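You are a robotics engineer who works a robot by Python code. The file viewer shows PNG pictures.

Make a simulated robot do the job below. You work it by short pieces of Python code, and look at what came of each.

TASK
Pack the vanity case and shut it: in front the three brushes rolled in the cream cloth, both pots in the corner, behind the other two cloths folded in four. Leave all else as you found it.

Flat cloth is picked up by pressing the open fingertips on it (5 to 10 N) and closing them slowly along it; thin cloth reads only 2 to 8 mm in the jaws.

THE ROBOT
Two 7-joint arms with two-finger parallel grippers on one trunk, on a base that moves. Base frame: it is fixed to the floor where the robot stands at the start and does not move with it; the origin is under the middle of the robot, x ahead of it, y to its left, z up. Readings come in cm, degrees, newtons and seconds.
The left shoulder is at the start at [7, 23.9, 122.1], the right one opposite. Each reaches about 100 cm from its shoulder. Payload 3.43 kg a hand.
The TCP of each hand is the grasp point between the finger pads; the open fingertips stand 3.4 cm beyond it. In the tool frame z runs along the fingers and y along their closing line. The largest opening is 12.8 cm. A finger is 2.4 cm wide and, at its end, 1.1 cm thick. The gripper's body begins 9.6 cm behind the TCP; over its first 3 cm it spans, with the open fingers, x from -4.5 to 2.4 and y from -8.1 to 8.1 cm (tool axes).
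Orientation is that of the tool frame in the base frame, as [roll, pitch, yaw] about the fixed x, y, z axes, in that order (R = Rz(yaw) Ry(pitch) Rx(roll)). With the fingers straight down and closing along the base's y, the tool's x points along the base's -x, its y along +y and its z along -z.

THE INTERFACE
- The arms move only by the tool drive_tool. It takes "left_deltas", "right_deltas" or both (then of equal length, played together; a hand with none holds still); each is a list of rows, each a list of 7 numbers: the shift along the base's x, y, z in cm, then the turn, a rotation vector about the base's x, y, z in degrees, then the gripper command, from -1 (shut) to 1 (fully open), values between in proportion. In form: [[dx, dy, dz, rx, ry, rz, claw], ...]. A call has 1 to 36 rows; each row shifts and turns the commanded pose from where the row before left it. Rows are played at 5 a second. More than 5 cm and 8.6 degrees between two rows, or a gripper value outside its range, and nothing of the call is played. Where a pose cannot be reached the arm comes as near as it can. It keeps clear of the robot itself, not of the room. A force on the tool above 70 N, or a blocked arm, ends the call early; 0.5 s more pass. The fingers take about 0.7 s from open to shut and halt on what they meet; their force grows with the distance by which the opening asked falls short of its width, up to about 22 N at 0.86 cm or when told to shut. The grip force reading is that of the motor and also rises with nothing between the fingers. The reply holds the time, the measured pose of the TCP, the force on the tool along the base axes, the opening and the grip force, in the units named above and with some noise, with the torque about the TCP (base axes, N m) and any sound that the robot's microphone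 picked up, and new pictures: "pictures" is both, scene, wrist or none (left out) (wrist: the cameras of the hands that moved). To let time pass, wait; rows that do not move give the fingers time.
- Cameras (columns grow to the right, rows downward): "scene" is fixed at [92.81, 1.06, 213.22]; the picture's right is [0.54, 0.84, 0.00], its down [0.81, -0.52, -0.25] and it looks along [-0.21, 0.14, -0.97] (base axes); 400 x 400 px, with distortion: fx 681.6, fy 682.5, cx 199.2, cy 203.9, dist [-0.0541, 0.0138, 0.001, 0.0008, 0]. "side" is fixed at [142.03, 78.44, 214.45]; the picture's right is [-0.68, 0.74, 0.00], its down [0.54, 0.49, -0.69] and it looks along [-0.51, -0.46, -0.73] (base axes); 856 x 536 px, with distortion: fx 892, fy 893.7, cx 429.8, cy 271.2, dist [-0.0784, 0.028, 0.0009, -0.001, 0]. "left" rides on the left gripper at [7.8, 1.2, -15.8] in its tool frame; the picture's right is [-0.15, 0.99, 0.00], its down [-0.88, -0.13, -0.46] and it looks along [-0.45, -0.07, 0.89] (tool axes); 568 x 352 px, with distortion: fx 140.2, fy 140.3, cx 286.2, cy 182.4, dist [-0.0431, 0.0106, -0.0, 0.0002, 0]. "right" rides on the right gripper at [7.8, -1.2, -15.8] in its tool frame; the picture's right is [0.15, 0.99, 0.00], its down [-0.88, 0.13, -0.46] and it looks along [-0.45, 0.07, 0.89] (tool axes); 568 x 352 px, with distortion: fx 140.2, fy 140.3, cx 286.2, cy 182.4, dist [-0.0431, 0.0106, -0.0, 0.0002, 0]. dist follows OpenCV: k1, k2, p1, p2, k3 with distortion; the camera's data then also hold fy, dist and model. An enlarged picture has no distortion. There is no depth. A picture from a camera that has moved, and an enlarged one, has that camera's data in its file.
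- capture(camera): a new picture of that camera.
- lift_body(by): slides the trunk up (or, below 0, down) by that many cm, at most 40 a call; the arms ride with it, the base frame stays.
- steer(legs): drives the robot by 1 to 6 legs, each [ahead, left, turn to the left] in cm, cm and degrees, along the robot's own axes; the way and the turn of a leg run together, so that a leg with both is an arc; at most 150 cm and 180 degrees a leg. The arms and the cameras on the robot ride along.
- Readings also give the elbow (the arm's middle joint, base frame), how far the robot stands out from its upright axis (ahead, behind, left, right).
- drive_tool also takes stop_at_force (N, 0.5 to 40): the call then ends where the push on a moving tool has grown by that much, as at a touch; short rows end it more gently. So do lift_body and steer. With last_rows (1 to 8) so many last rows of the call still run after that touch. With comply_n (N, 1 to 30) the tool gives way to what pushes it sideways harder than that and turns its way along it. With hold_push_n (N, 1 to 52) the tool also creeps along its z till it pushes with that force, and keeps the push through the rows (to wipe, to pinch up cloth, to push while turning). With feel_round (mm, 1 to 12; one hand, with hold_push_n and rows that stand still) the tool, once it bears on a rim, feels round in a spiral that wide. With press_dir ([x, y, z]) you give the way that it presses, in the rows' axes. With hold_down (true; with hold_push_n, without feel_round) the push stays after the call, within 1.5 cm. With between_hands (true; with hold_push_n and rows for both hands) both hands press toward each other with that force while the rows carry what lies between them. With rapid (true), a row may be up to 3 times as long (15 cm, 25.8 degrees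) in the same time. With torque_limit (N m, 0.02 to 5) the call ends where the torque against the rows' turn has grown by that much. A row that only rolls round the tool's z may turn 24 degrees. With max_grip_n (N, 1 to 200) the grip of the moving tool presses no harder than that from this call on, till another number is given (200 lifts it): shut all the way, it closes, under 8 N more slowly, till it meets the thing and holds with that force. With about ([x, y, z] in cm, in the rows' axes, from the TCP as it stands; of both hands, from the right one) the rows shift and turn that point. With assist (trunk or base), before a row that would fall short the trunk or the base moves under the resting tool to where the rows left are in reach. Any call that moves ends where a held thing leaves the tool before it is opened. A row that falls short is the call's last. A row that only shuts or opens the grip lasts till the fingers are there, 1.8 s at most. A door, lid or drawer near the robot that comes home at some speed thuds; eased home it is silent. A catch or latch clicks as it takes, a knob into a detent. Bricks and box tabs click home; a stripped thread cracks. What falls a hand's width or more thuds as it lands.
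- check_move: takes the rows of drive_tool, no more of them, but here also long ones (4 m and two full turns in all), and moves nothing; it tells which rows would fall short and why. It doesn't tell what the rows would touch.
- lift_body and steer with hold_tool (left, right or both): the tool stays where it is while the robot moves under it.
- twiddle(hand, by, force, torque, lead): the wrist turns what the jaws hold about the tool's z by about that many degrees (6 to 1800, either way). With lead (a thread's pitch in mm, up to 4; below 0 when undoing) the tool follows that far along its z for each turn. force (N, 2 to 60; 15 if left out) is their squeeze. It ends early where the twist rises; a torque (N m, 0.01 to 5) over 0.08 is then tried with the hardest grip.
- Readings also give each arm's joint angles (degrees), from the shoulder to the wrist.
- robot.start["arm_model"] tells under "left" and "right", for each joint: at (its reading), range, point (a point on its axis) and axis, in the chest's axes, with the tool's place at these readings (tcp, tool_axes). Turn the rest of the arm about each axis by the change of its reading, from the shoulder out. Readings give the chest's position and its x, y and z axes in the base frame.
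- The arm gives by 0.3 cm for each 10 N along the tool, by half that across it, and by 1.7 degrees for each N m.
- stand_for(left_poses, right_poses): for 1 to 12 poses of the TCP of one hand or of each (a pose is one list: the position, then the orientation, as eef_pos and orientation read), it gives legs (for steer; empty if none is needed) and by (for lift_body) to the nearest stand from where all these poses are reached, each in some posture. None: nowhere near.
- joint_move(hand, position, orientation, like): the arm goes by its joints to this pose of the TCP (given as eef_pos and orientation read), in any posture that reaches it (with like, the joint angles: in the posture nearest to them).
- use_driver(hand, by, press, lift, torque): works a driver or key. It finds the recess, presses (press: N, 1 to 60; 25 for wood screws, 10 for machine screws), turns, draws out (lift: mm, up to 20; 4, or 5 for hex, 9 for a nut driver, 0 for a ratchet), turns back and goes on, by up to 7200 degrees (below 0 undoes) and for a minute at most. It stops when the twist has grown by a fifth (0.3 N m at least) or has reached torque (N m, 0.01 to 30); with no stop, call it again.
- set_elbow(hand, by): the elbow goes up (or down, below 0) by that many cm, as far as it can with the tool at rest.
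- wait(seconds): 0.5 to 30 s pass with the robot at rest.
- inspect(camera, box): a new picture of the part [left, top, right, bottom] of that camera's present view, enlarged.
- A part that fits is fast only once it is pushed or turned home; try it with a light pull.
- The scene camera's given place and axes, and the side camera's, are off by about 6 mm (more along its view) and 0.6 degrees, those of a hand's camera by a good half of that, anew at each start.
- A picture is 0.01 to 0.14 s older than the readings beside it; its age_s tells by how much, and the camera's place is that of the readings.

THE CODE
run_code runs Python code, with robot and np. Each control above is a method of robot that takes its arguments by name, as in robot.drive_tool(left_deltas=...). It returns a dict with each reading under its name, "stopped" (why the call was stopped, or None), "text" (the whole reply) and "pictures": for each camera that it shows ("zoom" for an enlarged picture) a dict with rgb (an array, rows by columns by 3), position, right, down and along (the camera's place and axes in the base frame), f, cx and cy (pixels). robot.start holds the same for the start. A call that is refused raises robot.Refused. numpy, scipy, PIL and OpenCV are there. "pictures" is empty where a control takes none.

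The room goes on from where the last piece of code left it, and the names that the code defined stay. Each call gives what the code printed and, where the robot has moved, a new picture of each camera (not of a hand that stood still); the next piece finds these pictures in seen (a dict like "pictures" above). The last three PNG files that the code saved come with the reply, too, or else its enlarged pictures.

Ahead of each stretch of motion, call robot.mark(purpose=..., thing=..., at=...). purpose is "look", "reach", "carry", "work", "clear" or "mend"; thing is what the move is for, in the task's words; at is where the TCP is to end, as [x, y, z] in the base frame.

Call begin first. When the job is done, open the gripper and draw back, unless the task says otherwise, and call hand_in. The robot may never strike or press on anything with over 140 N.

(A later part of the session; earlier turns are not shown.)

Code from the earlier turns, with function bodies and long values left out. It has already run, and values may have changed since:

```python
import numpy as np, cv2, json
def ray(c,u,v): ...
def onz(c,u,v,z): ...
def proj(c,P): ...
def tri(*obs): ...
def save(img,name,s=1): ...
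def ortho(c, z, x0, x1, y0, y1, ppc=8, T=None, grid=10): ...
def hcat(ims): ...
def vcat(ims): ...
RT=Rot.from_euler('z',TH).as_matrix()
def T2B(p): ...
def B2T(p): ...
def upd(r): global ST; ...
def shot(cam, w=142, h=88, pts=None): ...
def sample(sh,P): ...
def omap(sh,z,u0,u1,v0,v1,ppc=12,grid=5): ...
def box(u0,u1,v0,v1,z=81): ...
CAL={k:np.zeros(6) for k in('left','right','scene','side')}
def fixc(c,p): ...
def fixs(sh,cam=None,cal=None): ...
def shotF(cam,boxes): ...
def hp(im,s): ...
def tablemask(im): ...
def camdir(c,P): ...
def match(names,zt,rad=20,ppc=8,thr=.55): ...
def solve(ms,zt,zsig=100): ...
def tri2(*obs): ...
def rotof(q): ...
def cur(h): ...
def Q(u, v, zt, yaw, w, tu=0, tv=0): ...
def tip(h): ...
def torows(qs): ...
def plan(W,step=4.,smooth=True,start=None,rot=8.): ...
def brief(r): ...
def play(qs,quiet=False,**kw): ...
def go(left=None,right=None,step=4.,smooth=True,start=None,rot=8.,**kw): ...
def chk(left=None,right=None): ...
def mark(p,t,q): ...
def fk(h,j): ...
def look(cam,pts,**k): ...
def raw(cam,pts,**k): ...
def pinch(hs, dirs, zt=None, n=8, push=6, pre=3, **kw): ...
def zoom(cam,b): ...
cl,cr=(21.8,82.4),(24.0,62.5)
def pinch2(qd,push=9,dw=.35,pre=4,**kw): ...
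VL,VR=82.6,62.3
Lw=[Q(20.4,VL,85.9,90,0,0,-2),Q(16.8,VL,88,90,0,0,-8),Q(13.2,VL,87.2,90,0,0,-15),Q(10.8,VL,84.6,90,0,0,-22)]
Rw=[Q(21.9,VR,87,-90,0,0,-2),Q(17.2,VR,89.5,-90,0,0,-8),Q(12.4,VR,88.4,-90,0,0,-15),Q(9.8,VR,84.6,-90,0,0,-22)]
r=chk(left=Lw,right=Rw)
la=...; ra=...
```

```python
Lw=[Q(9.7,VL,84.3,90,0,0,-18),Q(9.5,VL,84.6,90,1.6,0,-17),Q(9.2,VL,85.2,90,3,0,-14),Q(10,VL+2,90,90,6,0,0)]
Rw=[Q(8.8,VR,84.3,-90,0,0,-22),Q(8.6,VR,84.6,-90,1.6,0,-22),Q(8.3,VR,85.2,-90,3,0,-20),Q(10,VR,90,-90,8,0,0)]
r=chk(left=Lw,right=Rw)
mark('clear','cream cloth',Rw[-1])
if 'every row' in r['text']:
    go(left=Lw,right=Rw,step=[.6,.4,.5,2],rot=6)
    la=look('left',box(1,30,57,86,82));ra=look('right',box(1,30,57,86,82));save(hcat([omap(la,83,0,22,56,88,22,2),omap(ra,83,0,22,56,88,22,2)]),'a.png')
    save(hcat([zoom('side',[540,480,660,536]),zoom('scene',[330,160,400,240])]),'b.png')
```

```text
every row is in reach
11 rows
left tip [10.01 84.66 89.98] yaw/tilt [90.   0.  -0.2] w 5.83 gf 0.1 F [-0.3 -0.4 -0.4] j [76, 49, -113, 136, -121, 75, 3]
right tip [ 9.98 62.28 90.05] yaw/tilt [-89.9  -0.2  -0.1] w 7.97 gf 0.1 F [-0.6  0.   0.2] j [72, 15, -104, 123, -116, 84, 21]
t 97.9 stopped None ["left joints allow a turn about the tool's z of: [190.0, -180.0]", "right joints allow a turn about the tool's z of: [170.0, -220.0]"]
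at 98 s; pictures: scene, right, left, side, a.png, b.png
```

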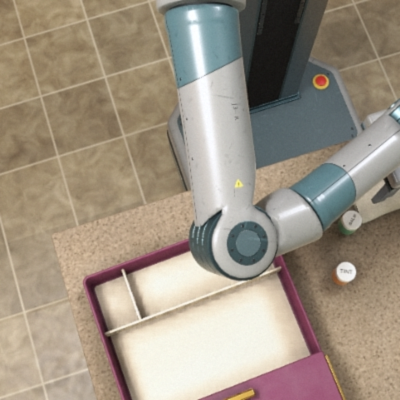

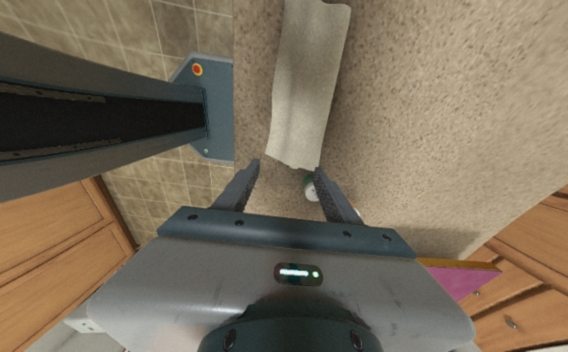

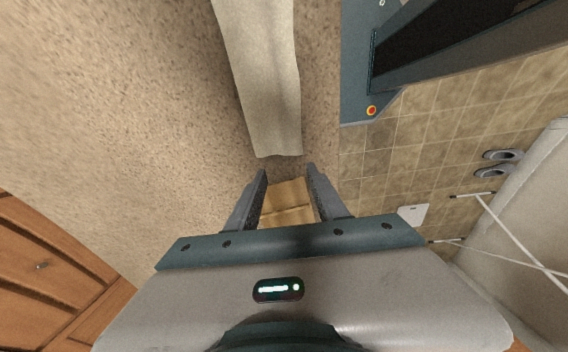

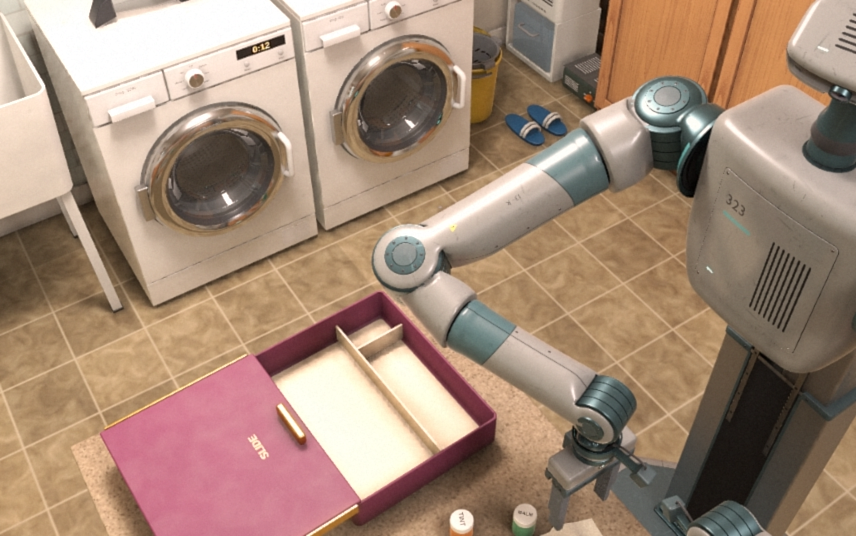

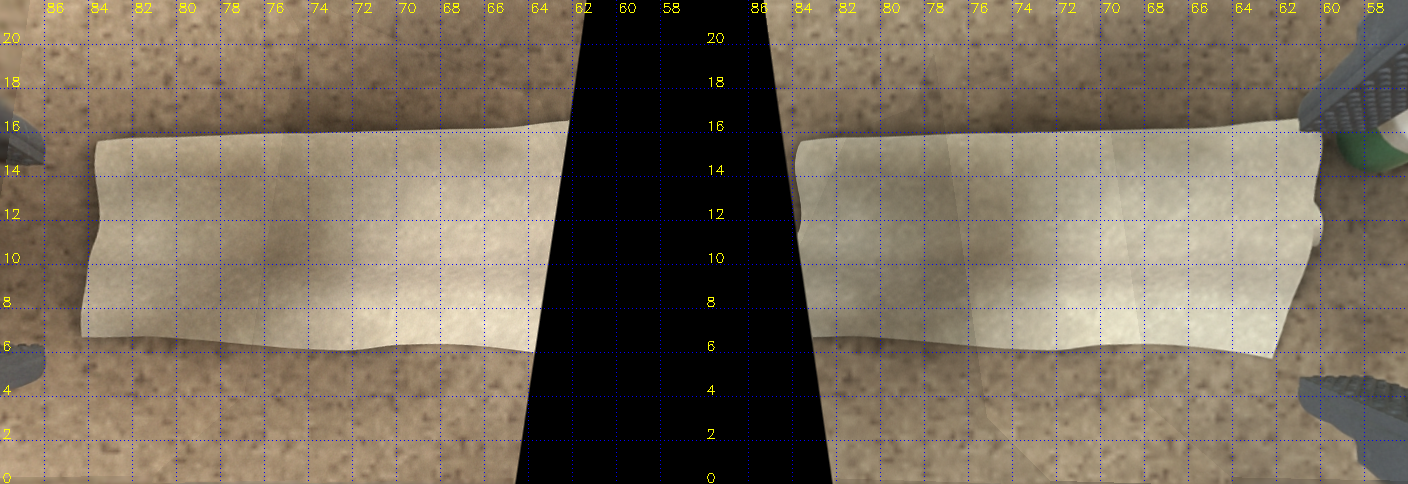

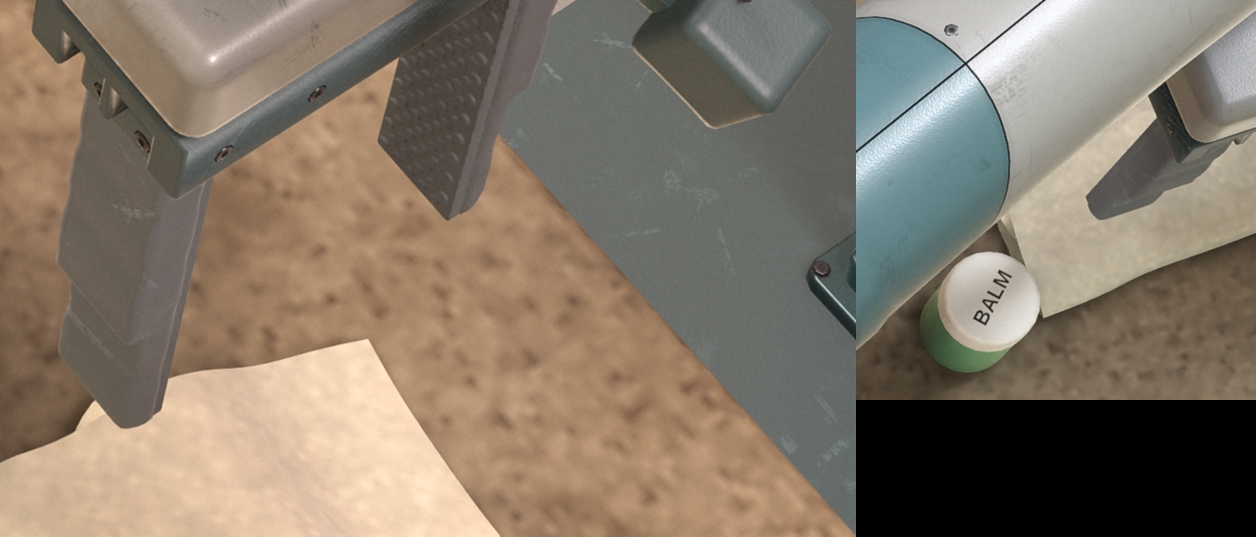

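```python
si1=fixs(shotF('side',[[260,280,520,443],[260,370,520,533],[330,285,450,365],[400,370,520,460]]));sc1=fixs(shotF('scene',[[70,240,190,360],[190,200,310,320]]))
save(hcat([omap(si1,82.8,8,26,3,45,17,2),omap(sc1,82.8,8,26,3,45,17,2)]),'a.png')
save(vcat([hcat([omap(si1,87.1,8,26,3,45,17,2),omap(sc1,87.1,8,26,3,45,17,2)]),hcat([omap(si1,89.4,8,26,3,45,17,2),omap(sc1,89.4,8,26,3,45,17,2)])]),'b.png')
s=raw('right',None,w=142,h=88);s=fixs(s);q=cur('right');M=rotof(q);p0=T2B(q[:3])
yy,zz=np.meshgrid(np.arange(-9,9,.025),np.arange(-9,4.5,.025))
im=sample(s,p0+1.2*M[:,0]+yy[...,None]*M[:,1]+zz[...,None]*M[:,2])
im[::40,::3]=(0,0,255);im[::3,::40]=(0,0,255);save(im,'c.png')
```

```text
at 98 s; pictures: a.png, b.png, c.png
```

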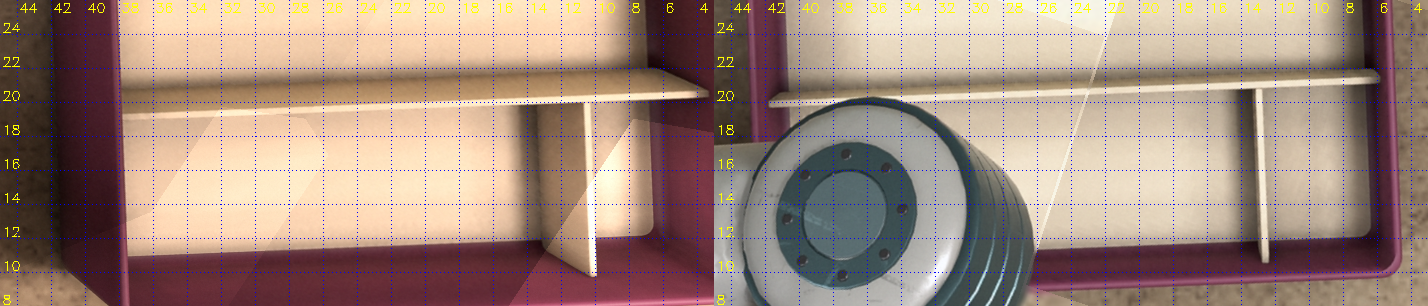

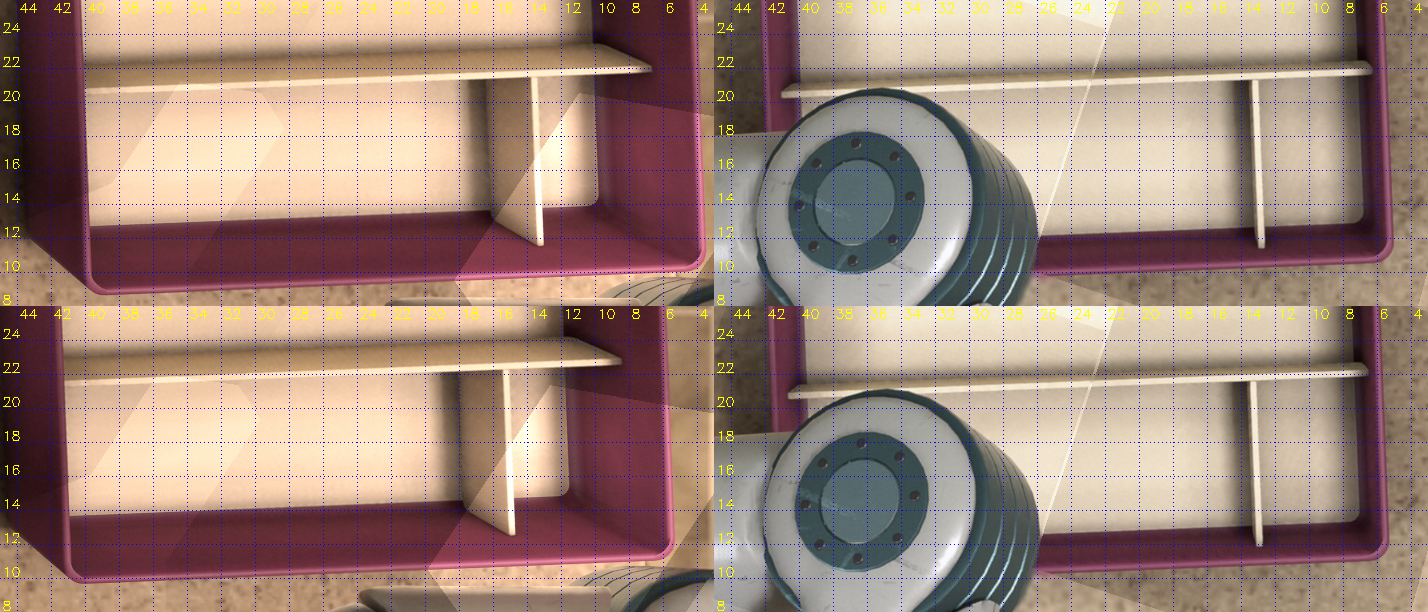

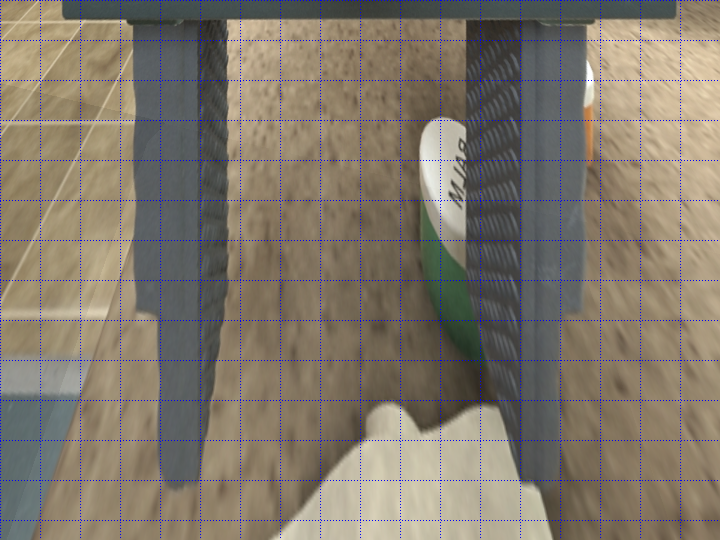

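```python
q=Q(13.0,72.4,82.45,-87.7,7.6)
mark('reach','rolled brushes',q)
go(left=[Q(15,100,96,90,6),Q(20,110,100,90,6),Q(20,110,100,90,6)],right=[Q(12.5,70,88.5,-88,7.6),Q(13,72.4,86,-87.7,7.6),q],step=[4,4,1.3])
A=[cur('right')]+[Q(13+.45*i/5,72.4,82.45,-87.7,7.6-3.4*i/5) for i in range(1,6)]+[Q(13.45,72.4,82.45,-87.7,0)]
play(dict(right=np.array(A)),max_grip_n=16)
ra=look('right',box(1,22,57,86,82));save(hcat([omap(ra,83,2,22,56,88,22,2),zoom('right',[206,60,366,220])]),'a.png')
```

```text
13 rows
left tip [ 20.04 110.02  99.9 ] yaw/tilt [90.   0.1  0.2] w 5.83 gf 0.0 F [-0.2 -0.3 -0.2] j [94, 76, -109, 114, -96, 76, -52]
right tip [12.97 72.4  82.4 ] yaw/tilt [-88.   -0.2   0.3] w 7.66 gf 0.0 F [0.4 0.5 0.6] j [66, 2, -106, 100, -117, 79, 12]
t 100.9 stopped None ["left joints allow a turn about the tool's z of: [120.0, -220.0]", "right joints allow a turn about the tool's z of: [200.0, -190.0]"]
6 rows
left tip [ 20.04 109.99  99.9 ] yaw/tilt [90.   0.1  0.2] w 5.83 gf 0.0 F [ 0.  -0.4  0.2] j [94, 76, -109, 114, -96, 76, -52]
right tip [13.47 72.43 82.55] yaw/tilt [-87.6   0.2  -0.1] w 4.12 gf 12.1 F [-0.3  0.1  2.4] j [66, 3, -106, 100, -118, 79, 11]
t 103.7 stopped None ["right joints allow a turn about the tool's z of: [200.0, -190.0]"]
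at 104 s; pictures: scene, right, left, side, a.png
```

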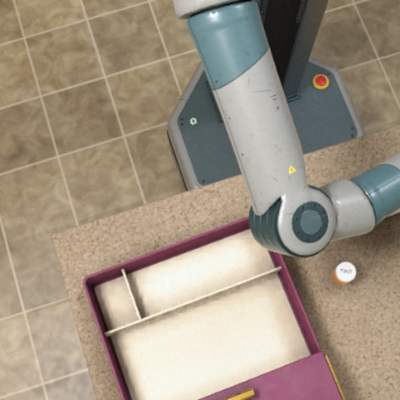

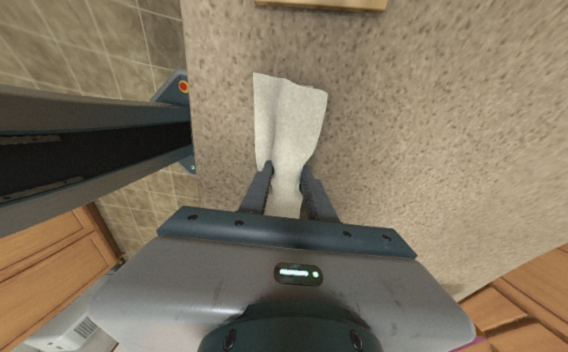

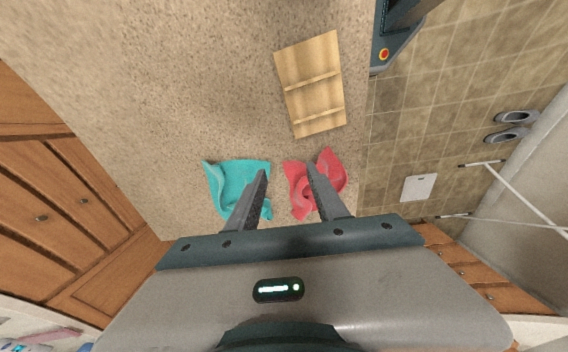

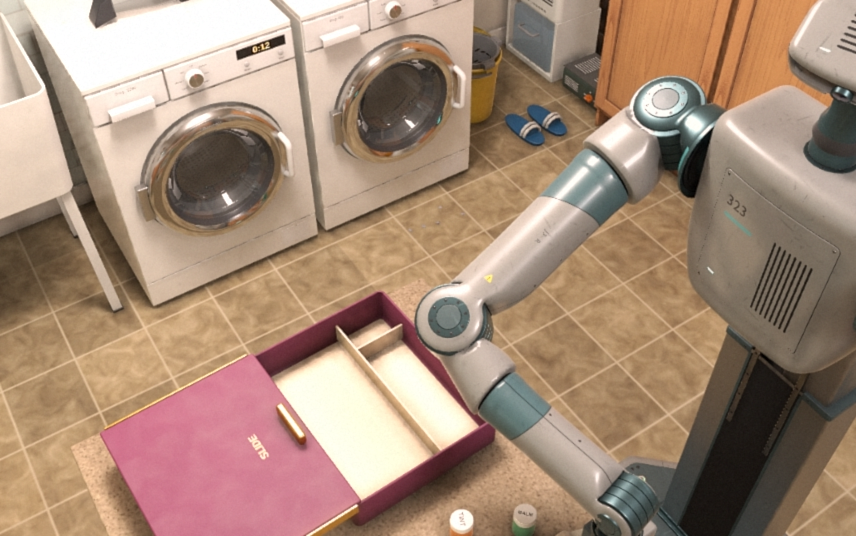

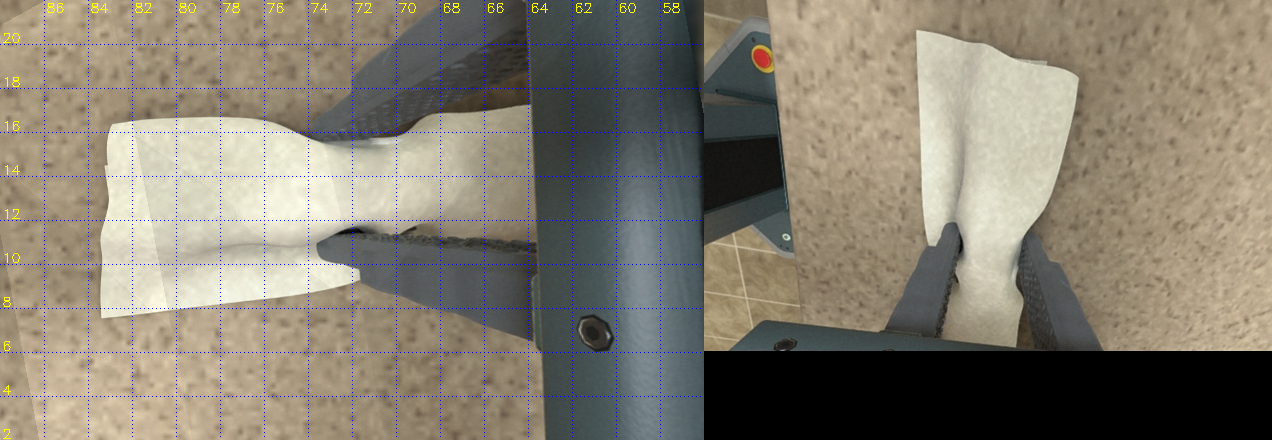

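```python
save(zoom('right',[256,150,326,215]),'b.png',1.5)
mark('carry','rolled brushes',Q(15.5,27.5,83.2,-87.8,0))
go(right=[Q(13.5,72.4,88,-87.7,0),Q(14,70,94,-87.7,0),Q(17.5,30,95,-87.8,0,0,-10),Q(18,27.6,93,-87.8,0,0,-14)],step=[2,2.5,3.5,2])
save(hcat([zoom('side',[330,290,500,460]),zoom('right',[206,60,366,220])]),'a.png')
```

```text
22 rows
left tip [ 20.05 109.92  99.94] yaw/tilt [90.   0.2  0.2] w 5.83 gf 0.2 F [-0.2 -0.4  0. ] j [94, 76, -109, 114, -96, 76, -52]
right tip [18.04 27.54 92.88] yaw/tilt [-87.7  -0.  -13.9] w 4.12 gf 12.1 F [-0.3  0.2  0.3] j [77, 69, -107, 132, -128, 67, -20]
t 112.0 stopped None ["right joints allow a turn about the tool's z of: [200.0, -160.0]"]
at 112 s; pictures: scene, right, side, b.png, a.png
```

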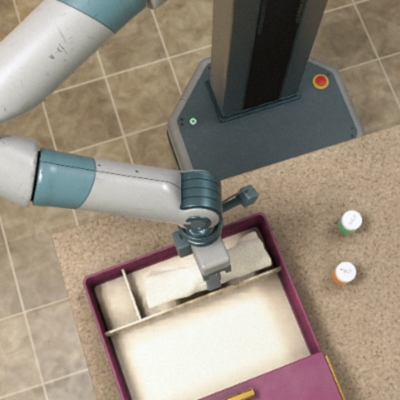

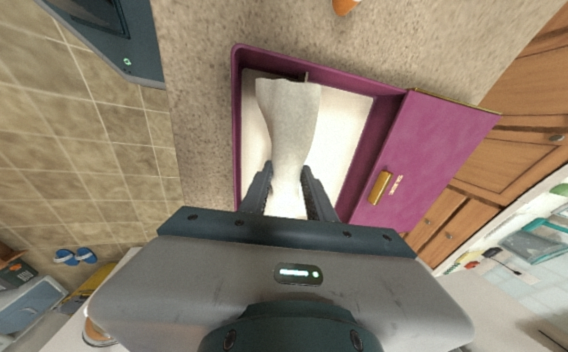

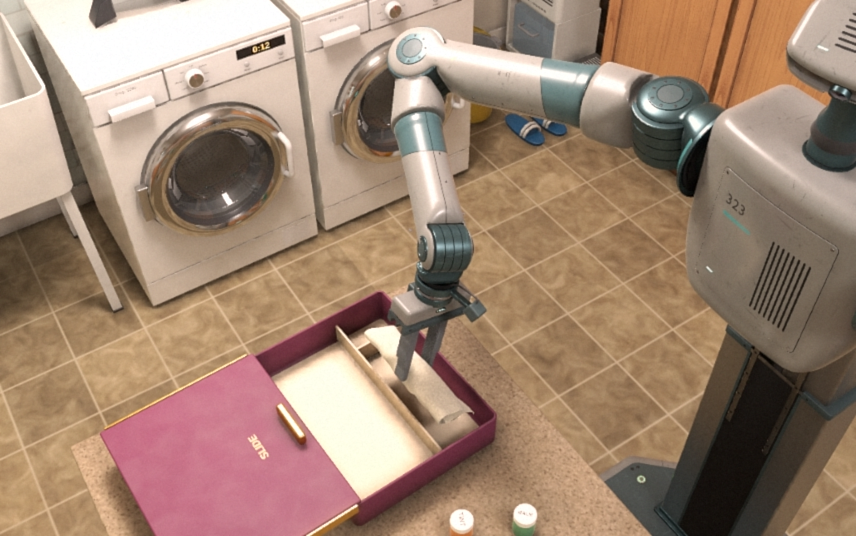

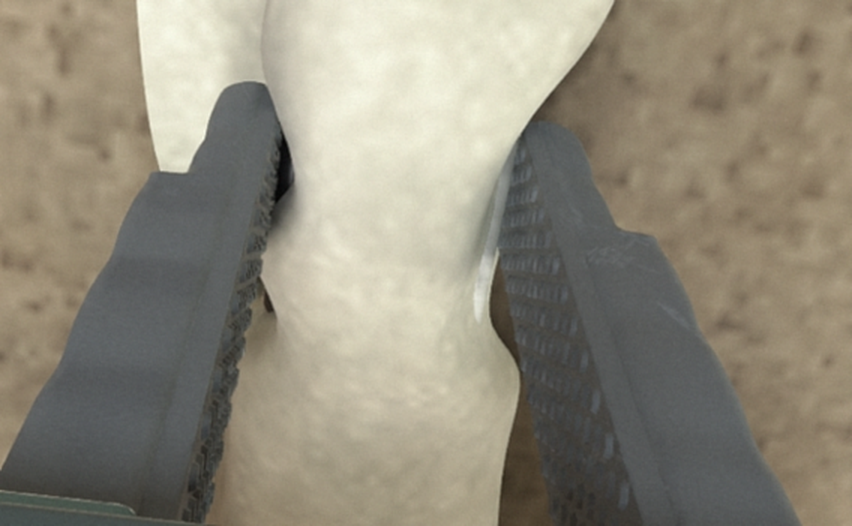

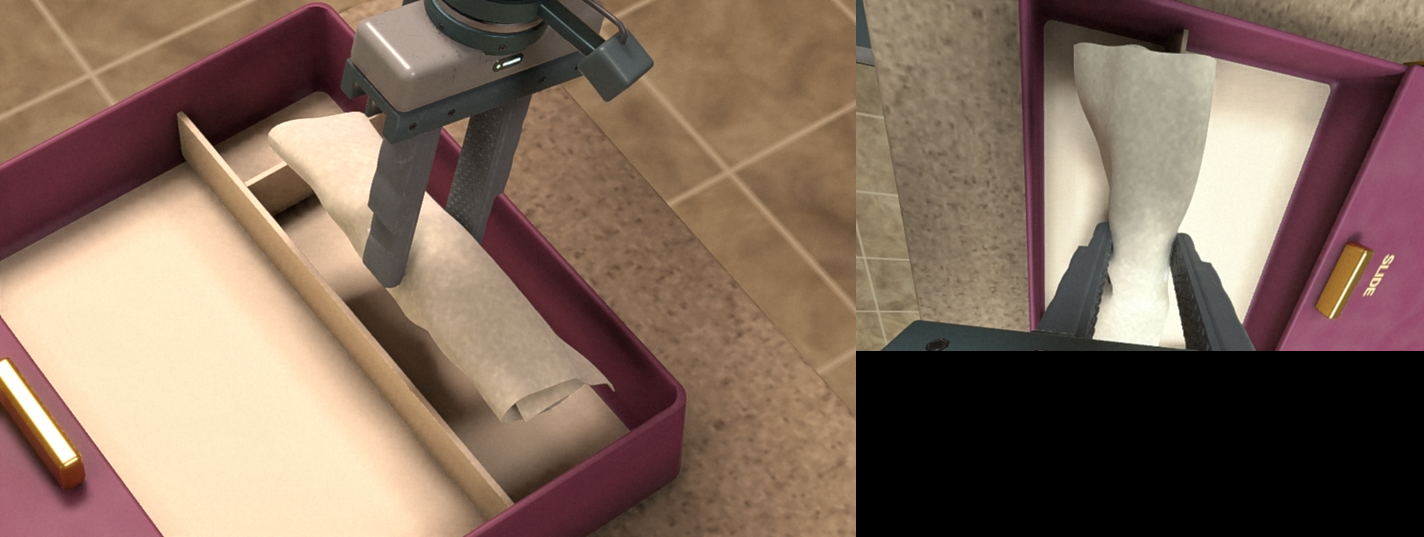

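```python
def zc(cam,b): return fixc(robot.inspect(camera=cam,box=b)['pictures']['zoom'],CAL[cam])
za=zc('side',[410,370,490,435]);zb=zc('right',[240,60,340,130]);zd=zc('scene',[215,215,285,285])
save(hcat([za['rgb'],zd['rgb']]),'a.png');save(zb['rgb'],'b.png')
s1=fixs(shotF('scene',[[130,220,290,320],[200,220,280,300],[130,250,200,320]]));s2=fixs(shotF('side',[[340,300,500,440]]));ra=look('right',box(10,24,14,42,92))
save(vcat([omap(s1,93,8,25,10,45,22,2),omap(ra,93,8,25,10,45,22,2)]),'c.png')
```

```text
at 113 s; pictures: a.png, b.png, c.png
```

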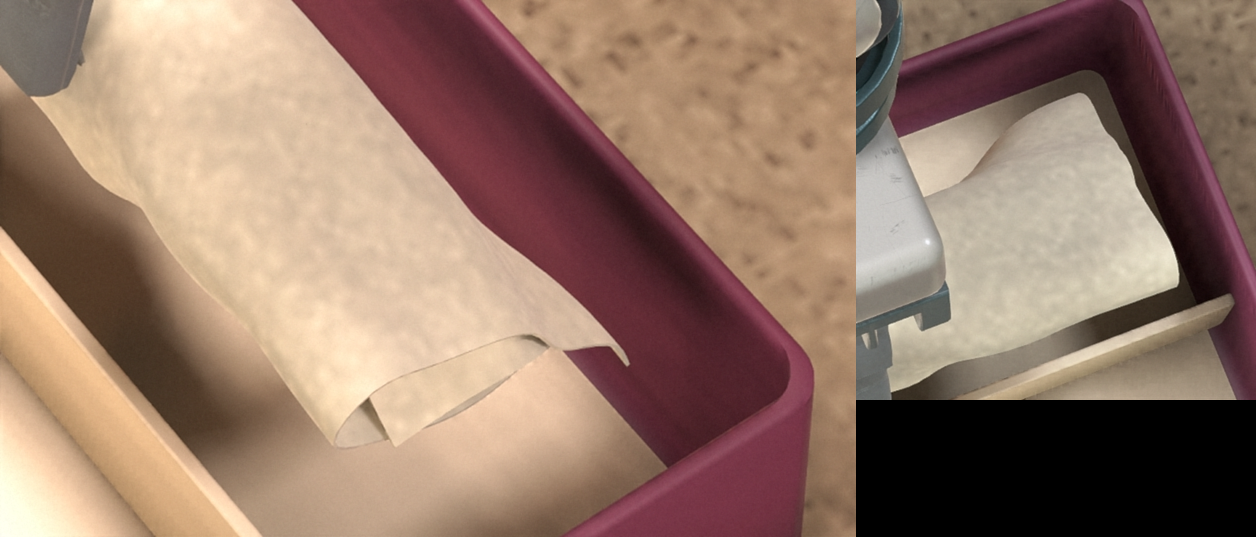

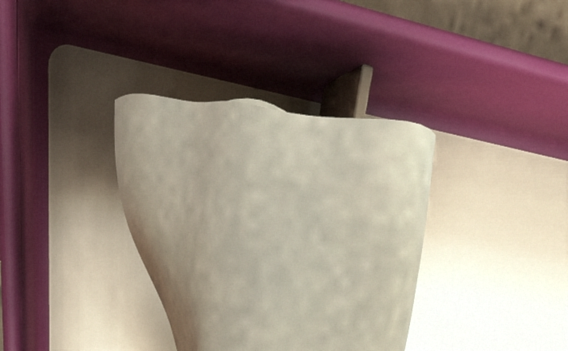

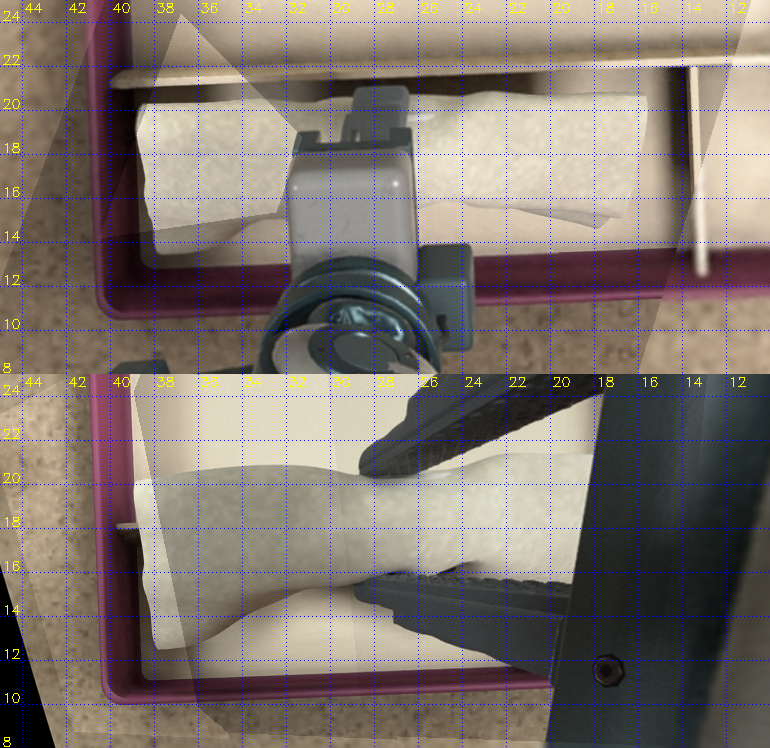

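```python
def tt(*o):
    p,e=tri(*o);return B2T(p),e
print('tail shoulder',tt((za,612,346),(zd,230,96),(zb,122,96)))
print('far fold',tt((za,340,425),(zd,320,283),(zb,432,133)))
def atv(c,x,y,v):
    o,d=ray(c,x,y);o=B2T(o);d=d@RT;return o+d*(v-o[1])/d[1]
for n,p in dict(tailtip=(628,365),shoulder=(612,346),root=(550,346),top=(450,350),far=(335,440),innertip=(395,447)).items(): print(n,atv(za,*p,38.4))
ze=zc('side',[355,315,415,365]);zf=zc('scene',[135,260,185,315]);save(hcat([ze['rgb'],zf['rgb']]),'a.png')
def clear2d(q,w):
    # least gaps of the fingers to the front wall and the divider (u-z section at v=27.5)
    M=RT.T@rotof(q);t=q[:3]+3.4*M[:,2];pts=[]
    for s in(-1,1):
        for d in np.arange(0,13,.1):
            for y in(0,1.1 if d<4.2 else 1.65): pts.append(t-d*M[:,2]+s*(w/2+y)*M[:,1])
    P=np.array(pts)[:,[0,2]]
    def gap(u0,u1,z1): return np.min(np.hypot(np.maximum(np.maximum(u0-P[:,0],P[:,0]-u1),0),np.maximum(P[:,1]-z1,0)))
    return round(gap(10.3,11.2,89.5),2),round(gap(20.85,21.25,87.15),2),round(P[:,1].min()-82.8,2)
for a in[(18.6,88.5,-28),(18.4,86.8,-28),(17.9,85.7,-25),(17,84.9,-17),(16,84.1,-8),(15.3,83.3,0)]:
    print(a,clear2d(Q(a[0],27.5,a[1],-87.8,0,0,a[2]),4.2))
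```

```text
tail shoulder (array([12.98, 38.29, 89.92]), array([0.16, 0.11, 0.22]))
far fold (array([20.07, 38.6 , 93.21]), array([0.09, 0.17, 0.21]))
tailtip [12.83 38.4  89.31]
shoulder [13.27 38.4  90.34]
root [14.85 38.4  91.62]
top [17.33 38.4  93.49]
far [20.08 38.4  92.6 ]
innertip [18.63 38.4  91.14]
(18.6, 88.5, -28) (np.float64(2.32), np.float64(2.37), np.float64(4.2))
(18.4, 86.8, -28) (np.float64(1.34), np.float64(0.87), np.float64(2.5))
(17.9, 85.7, -25) (np.float64(0.72), np.float64(0.05), np.float64(1.55))
(17, 84.9, -17) (np.float64(0.45), np.float64(0.79), np.float64(1.17))
(16, 84.1, -8) (np.float64(0.25), np.float64(1.68), np.float64(0.85))
(15.3, 83.3, 0) (np.float64(0.35), np.float64(1.84), np.float64(0.5))
at 113 s; pictures: a.png
```

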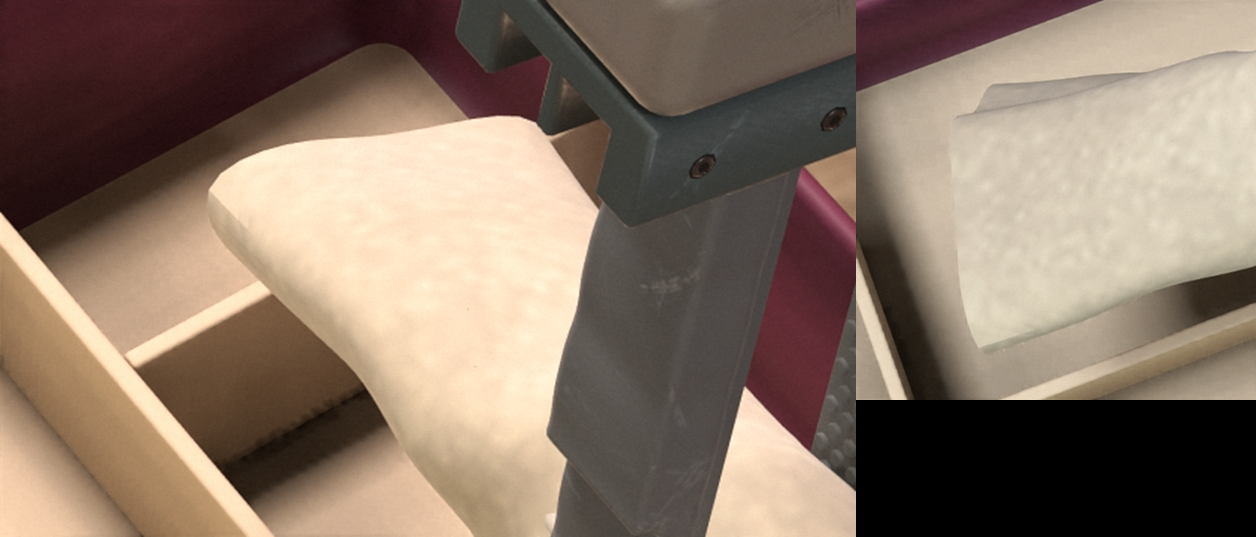

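```python
pts=[(19.0,89.5,-30),(18.9,87.5,-30),(17.6,86.3,-21),(16.3,85.3,-9),(15.4,84.3,0),(15.35,83.45,0)]
Rw=[Q(u,27.6,z,-87.8,0,0,t) for u,z,t in pts]
qs=plan(dict(right=Rw),step=[2,1.5,.9,.9,.9,.6],rot=4)
print(np.min([clear2d(q,4.2) for q in qs['right']],0))
r=chk(right=Rw)
if 'every row' in r['text']:
    play(qs)
    save(hcat([zoom('side',[350,320,500,460]),zoom('right',[206,60,366,220])]),'a.png')
```

```text
[0.4  0.39 0.65]
every row is in reach
20 rows
left tip [ 20.04 109.94  99.93] yaw/tilt [90.   0.2  0.2] w 5.83 gf 0.2 F [-0.5 -0.1 -0.3] j [94, 76, -109, 114, -96, 76, -52]
right tip [15.37 27.71 83.45] yaw/tilt [-87.8   0.   -0.3] w 4.12 gf 12.2 F [-0.2 -0.1  0. ] j [73, 61, -114, 119, -119, 62, -25]
t 117.3 stopped None ["right joints allow a turn about the tool's z of: [200.0, -160.0]"]
at 117 s; pictures: scene, right, side, a.png
```

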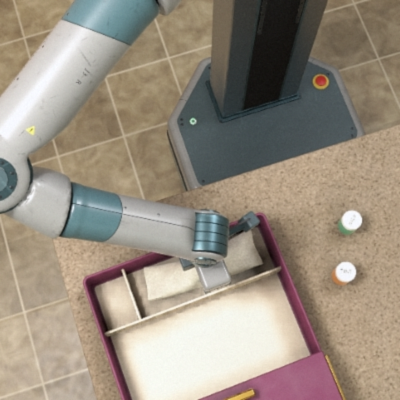

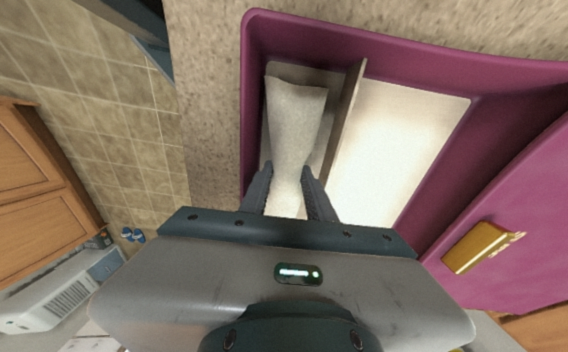

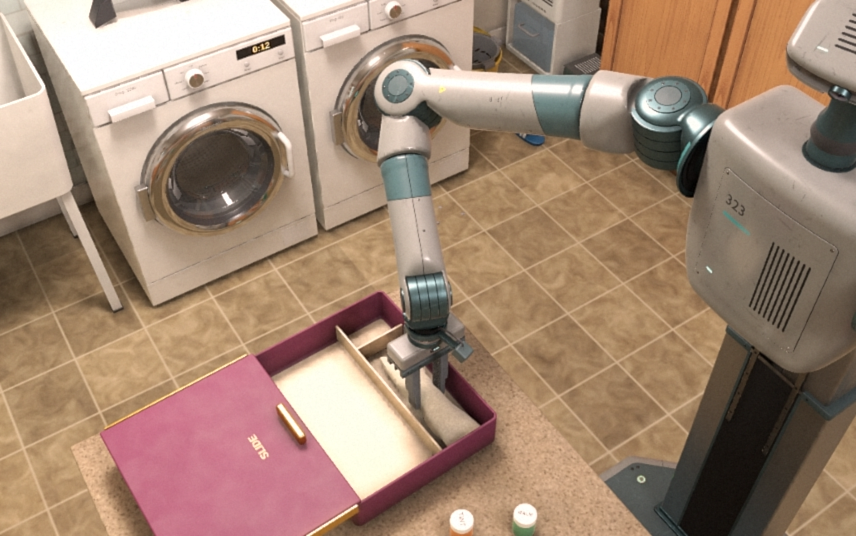

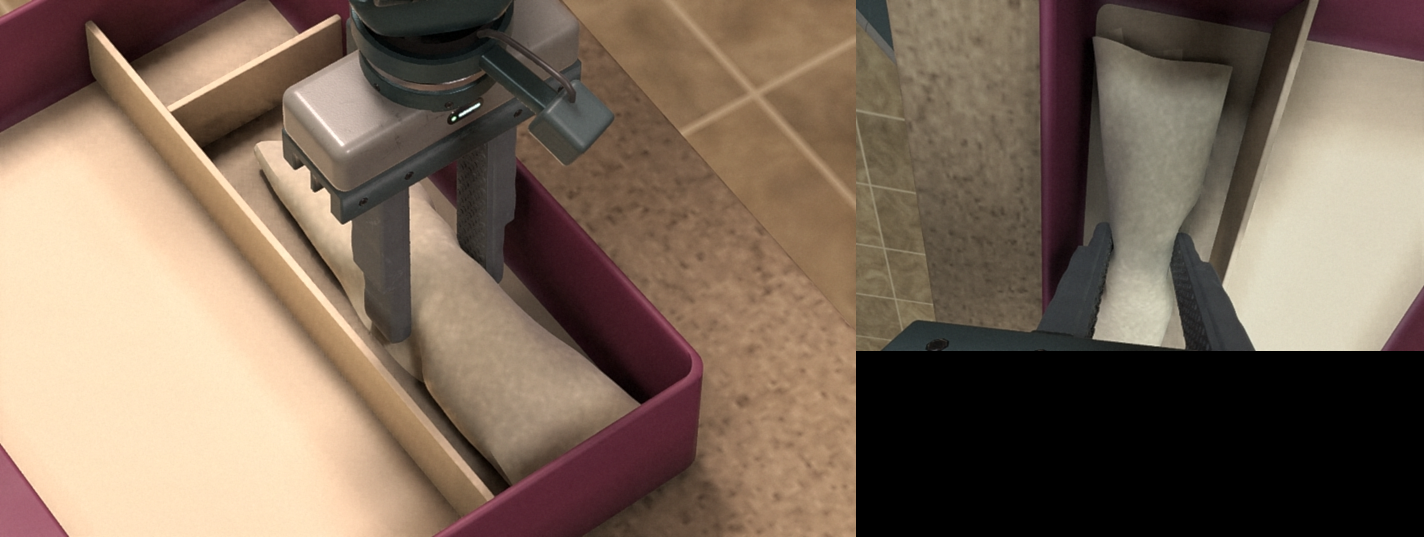

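```python
mark('clear','rolled brushes',Q(15.8,27.7,93,-87.8,5.4))
go(right=[Q(15.37,27.7,83.3,-87.8,0),Q(15.6,27.7,83.3,-87.8,4.8),Q(15.8,27.7,83.4,-87.8,5.4),Q(15.85,27.7,83.6,-87.8,5.4)],smooth=False,quiet=True)
go(right=[Q(15.85,27.7,88,-87.8,5.4),Q(16,27.7,93,-87.8,5.4)],step=[1.5,3],quiet=True)
ra=look('right',box(10,22,13,42,84));save(omap(ra,84,9,24,12,43,30,2),'a.png')
save(hcat([zoom('side',[360,330,490,450]),zoom('scene',[130,215,290,320])]),'b.png')
```

```text
at 120 s; pictures: scene, right, side, a.png, b.png
```

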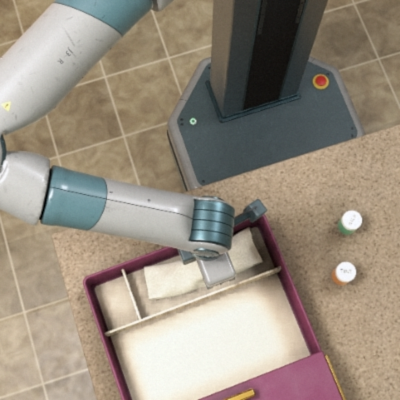

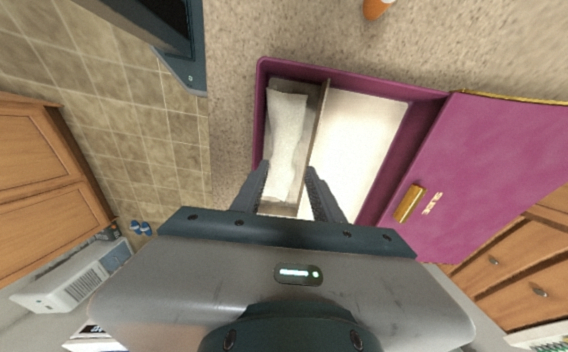

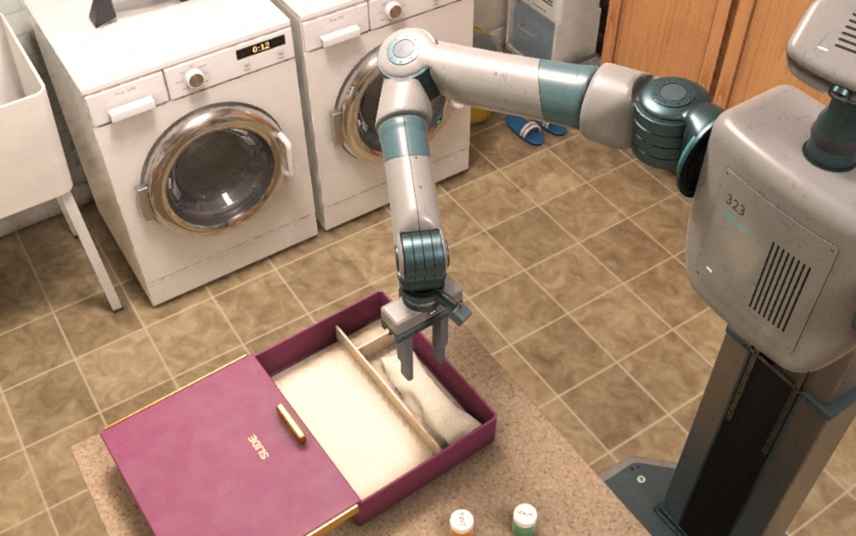

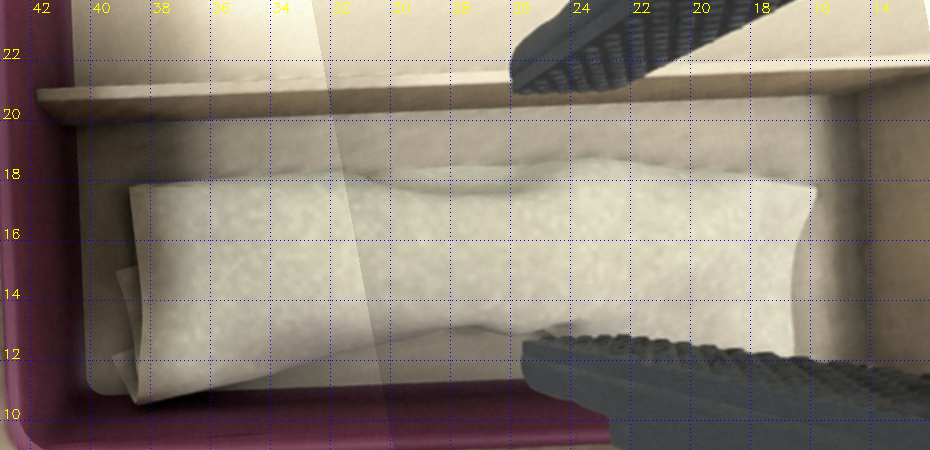

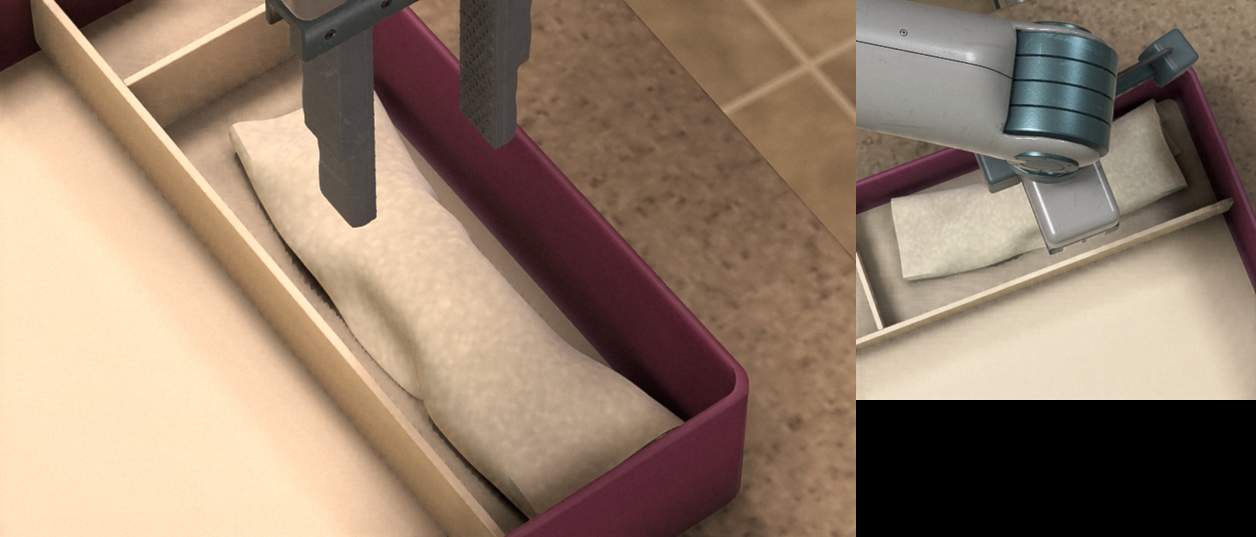

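```python
s1=fixs(shotF('scene',[[320,195,390,265],[310,240,380,310]]));s2=fixs(shotF('side',[[430,490,550,536]]));ra=look('right',box(12,30,48,60,85))
save(hcat([omap(s1,86.9,12,29,48,61,32,1),omap(s2,86.9,12,29,48,61,32,1),omap(ra,86.9,12,29,48,61,32,1)]),'a.png')
PO2=np.array([24.98,52.45]);q=Q(*PO2,84.9,-45,5.6)
mark('reach','orange pot',q)
go(right=[Q(*PO2,92,-48,5.6),Q(*PO2,88.5,-45,5.6),q],step=[4,3,1.8])
ra=look('right',box(21,29,48,57,86));save(omap(ra,86.9,20,30,47,58,40,1),'b.png')
```

```text
13 rows
left tip [ 20.04 109.99  99.9 ] yaw/tilt [90.   0.1  0.2] w 5.83 gf 0.1 F [0.4 0.3 0.2] j [94, 76, -109, 114, -96, 76, -52]
right tip [24.98 52.49 84.85] yaw/tilt [-45.    0.1   0.1] w 5.42 gf 0.1 F [ 0.1 -0.5  1.3] j [77, 26, -111, 103, -108, 67, -52]
t 123.3 stopped None ["right joints allow a turn about the tool's z of: [260.0, -120.0]"]
at 123 s; pictures: scene, right, side, a.png, b.png
```

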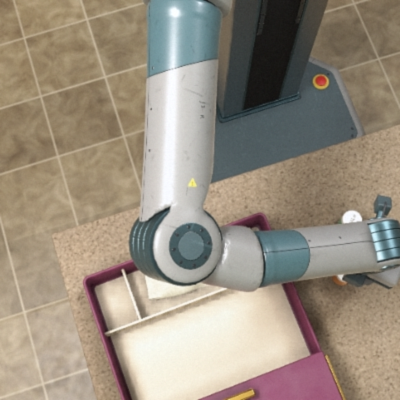

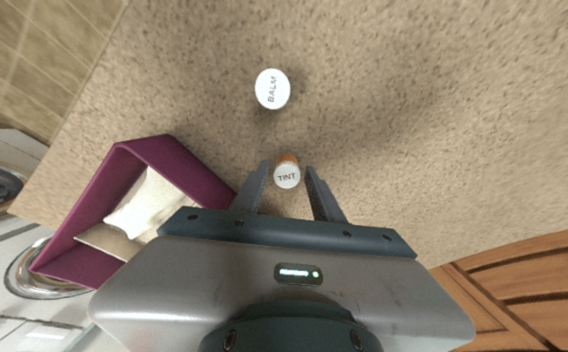

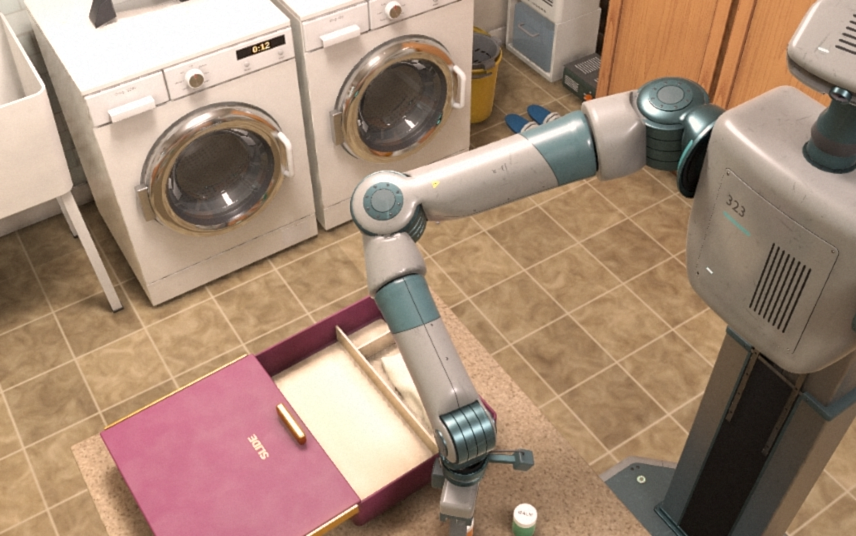

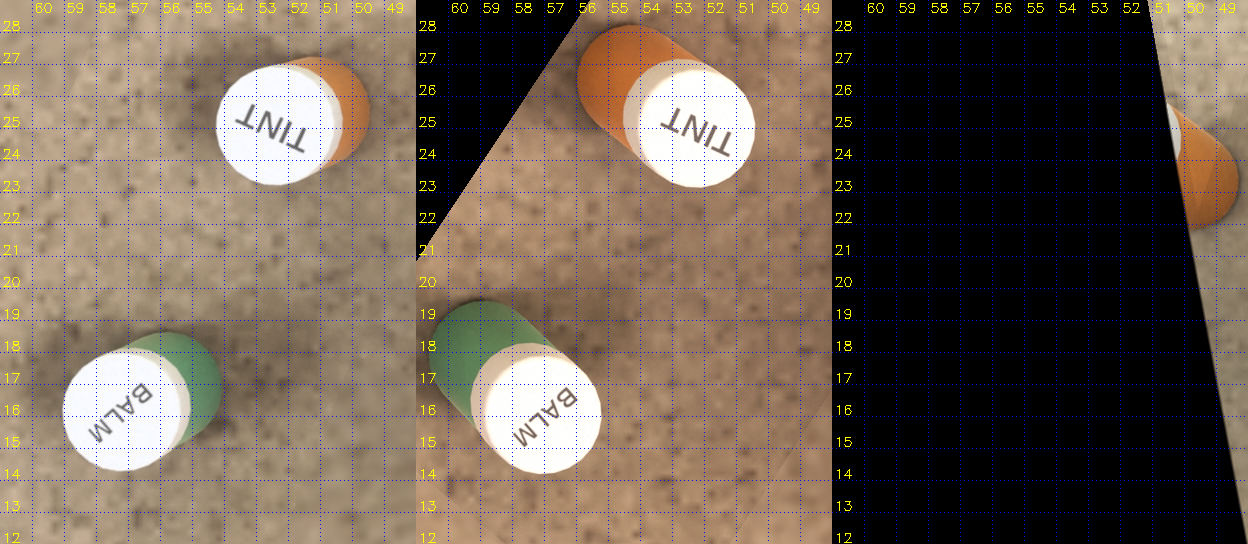

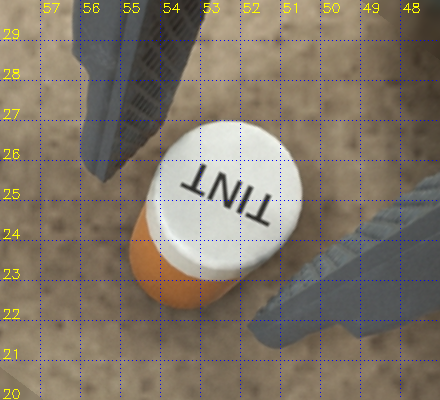

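```python
go(right=[Q(25.05,52.42,84.87,-45,0)],smooth=False,max_grip_n=12,quiet=True)
C1=np.array([19.0,10.15]);mark('carry','orange pot',Q(*C1,85.7,2.2,0))
go(right=[Q(25,52,91,-45,0),Q(24.5,49,94.5,-42,0),Q(19.3,12,94.5,0,0),Q(*C1,92.8,2.2,0)],step=[3,3,4,2])
ra=look('right',box(10,23,4,16,86));save(hcat([omap(ra,89.4,9,24,3,17,32,1),omap(ra,87.1,9,24,3,17,32,1),omap(ra,82.8,9,24,3,17,32,1)]),'a.png')
```

```text
19 rows
left tip [ 20.05 109.9   99.99] yaw/tilt [90.   0.2  0.2] w 5.83 gf 0.0 F [ 0.2 -0.1 -0.3] j [94, 76, -109, 114, -95, 76, -52]
right tip [18.98 10.15 92.75] yaw/tilt [2.1 0.3 0. ] w 3.56 gf 11.0 F [-0.2  0.9 -0.9] j [90, 78, -116, 107, -98, 65, -151]
t 129.0 stopped None ["right joints allow a turn about the tool's z of: [320.0, -20.0]"]
at 129 s; pictures: scene, right, side, a.png
```

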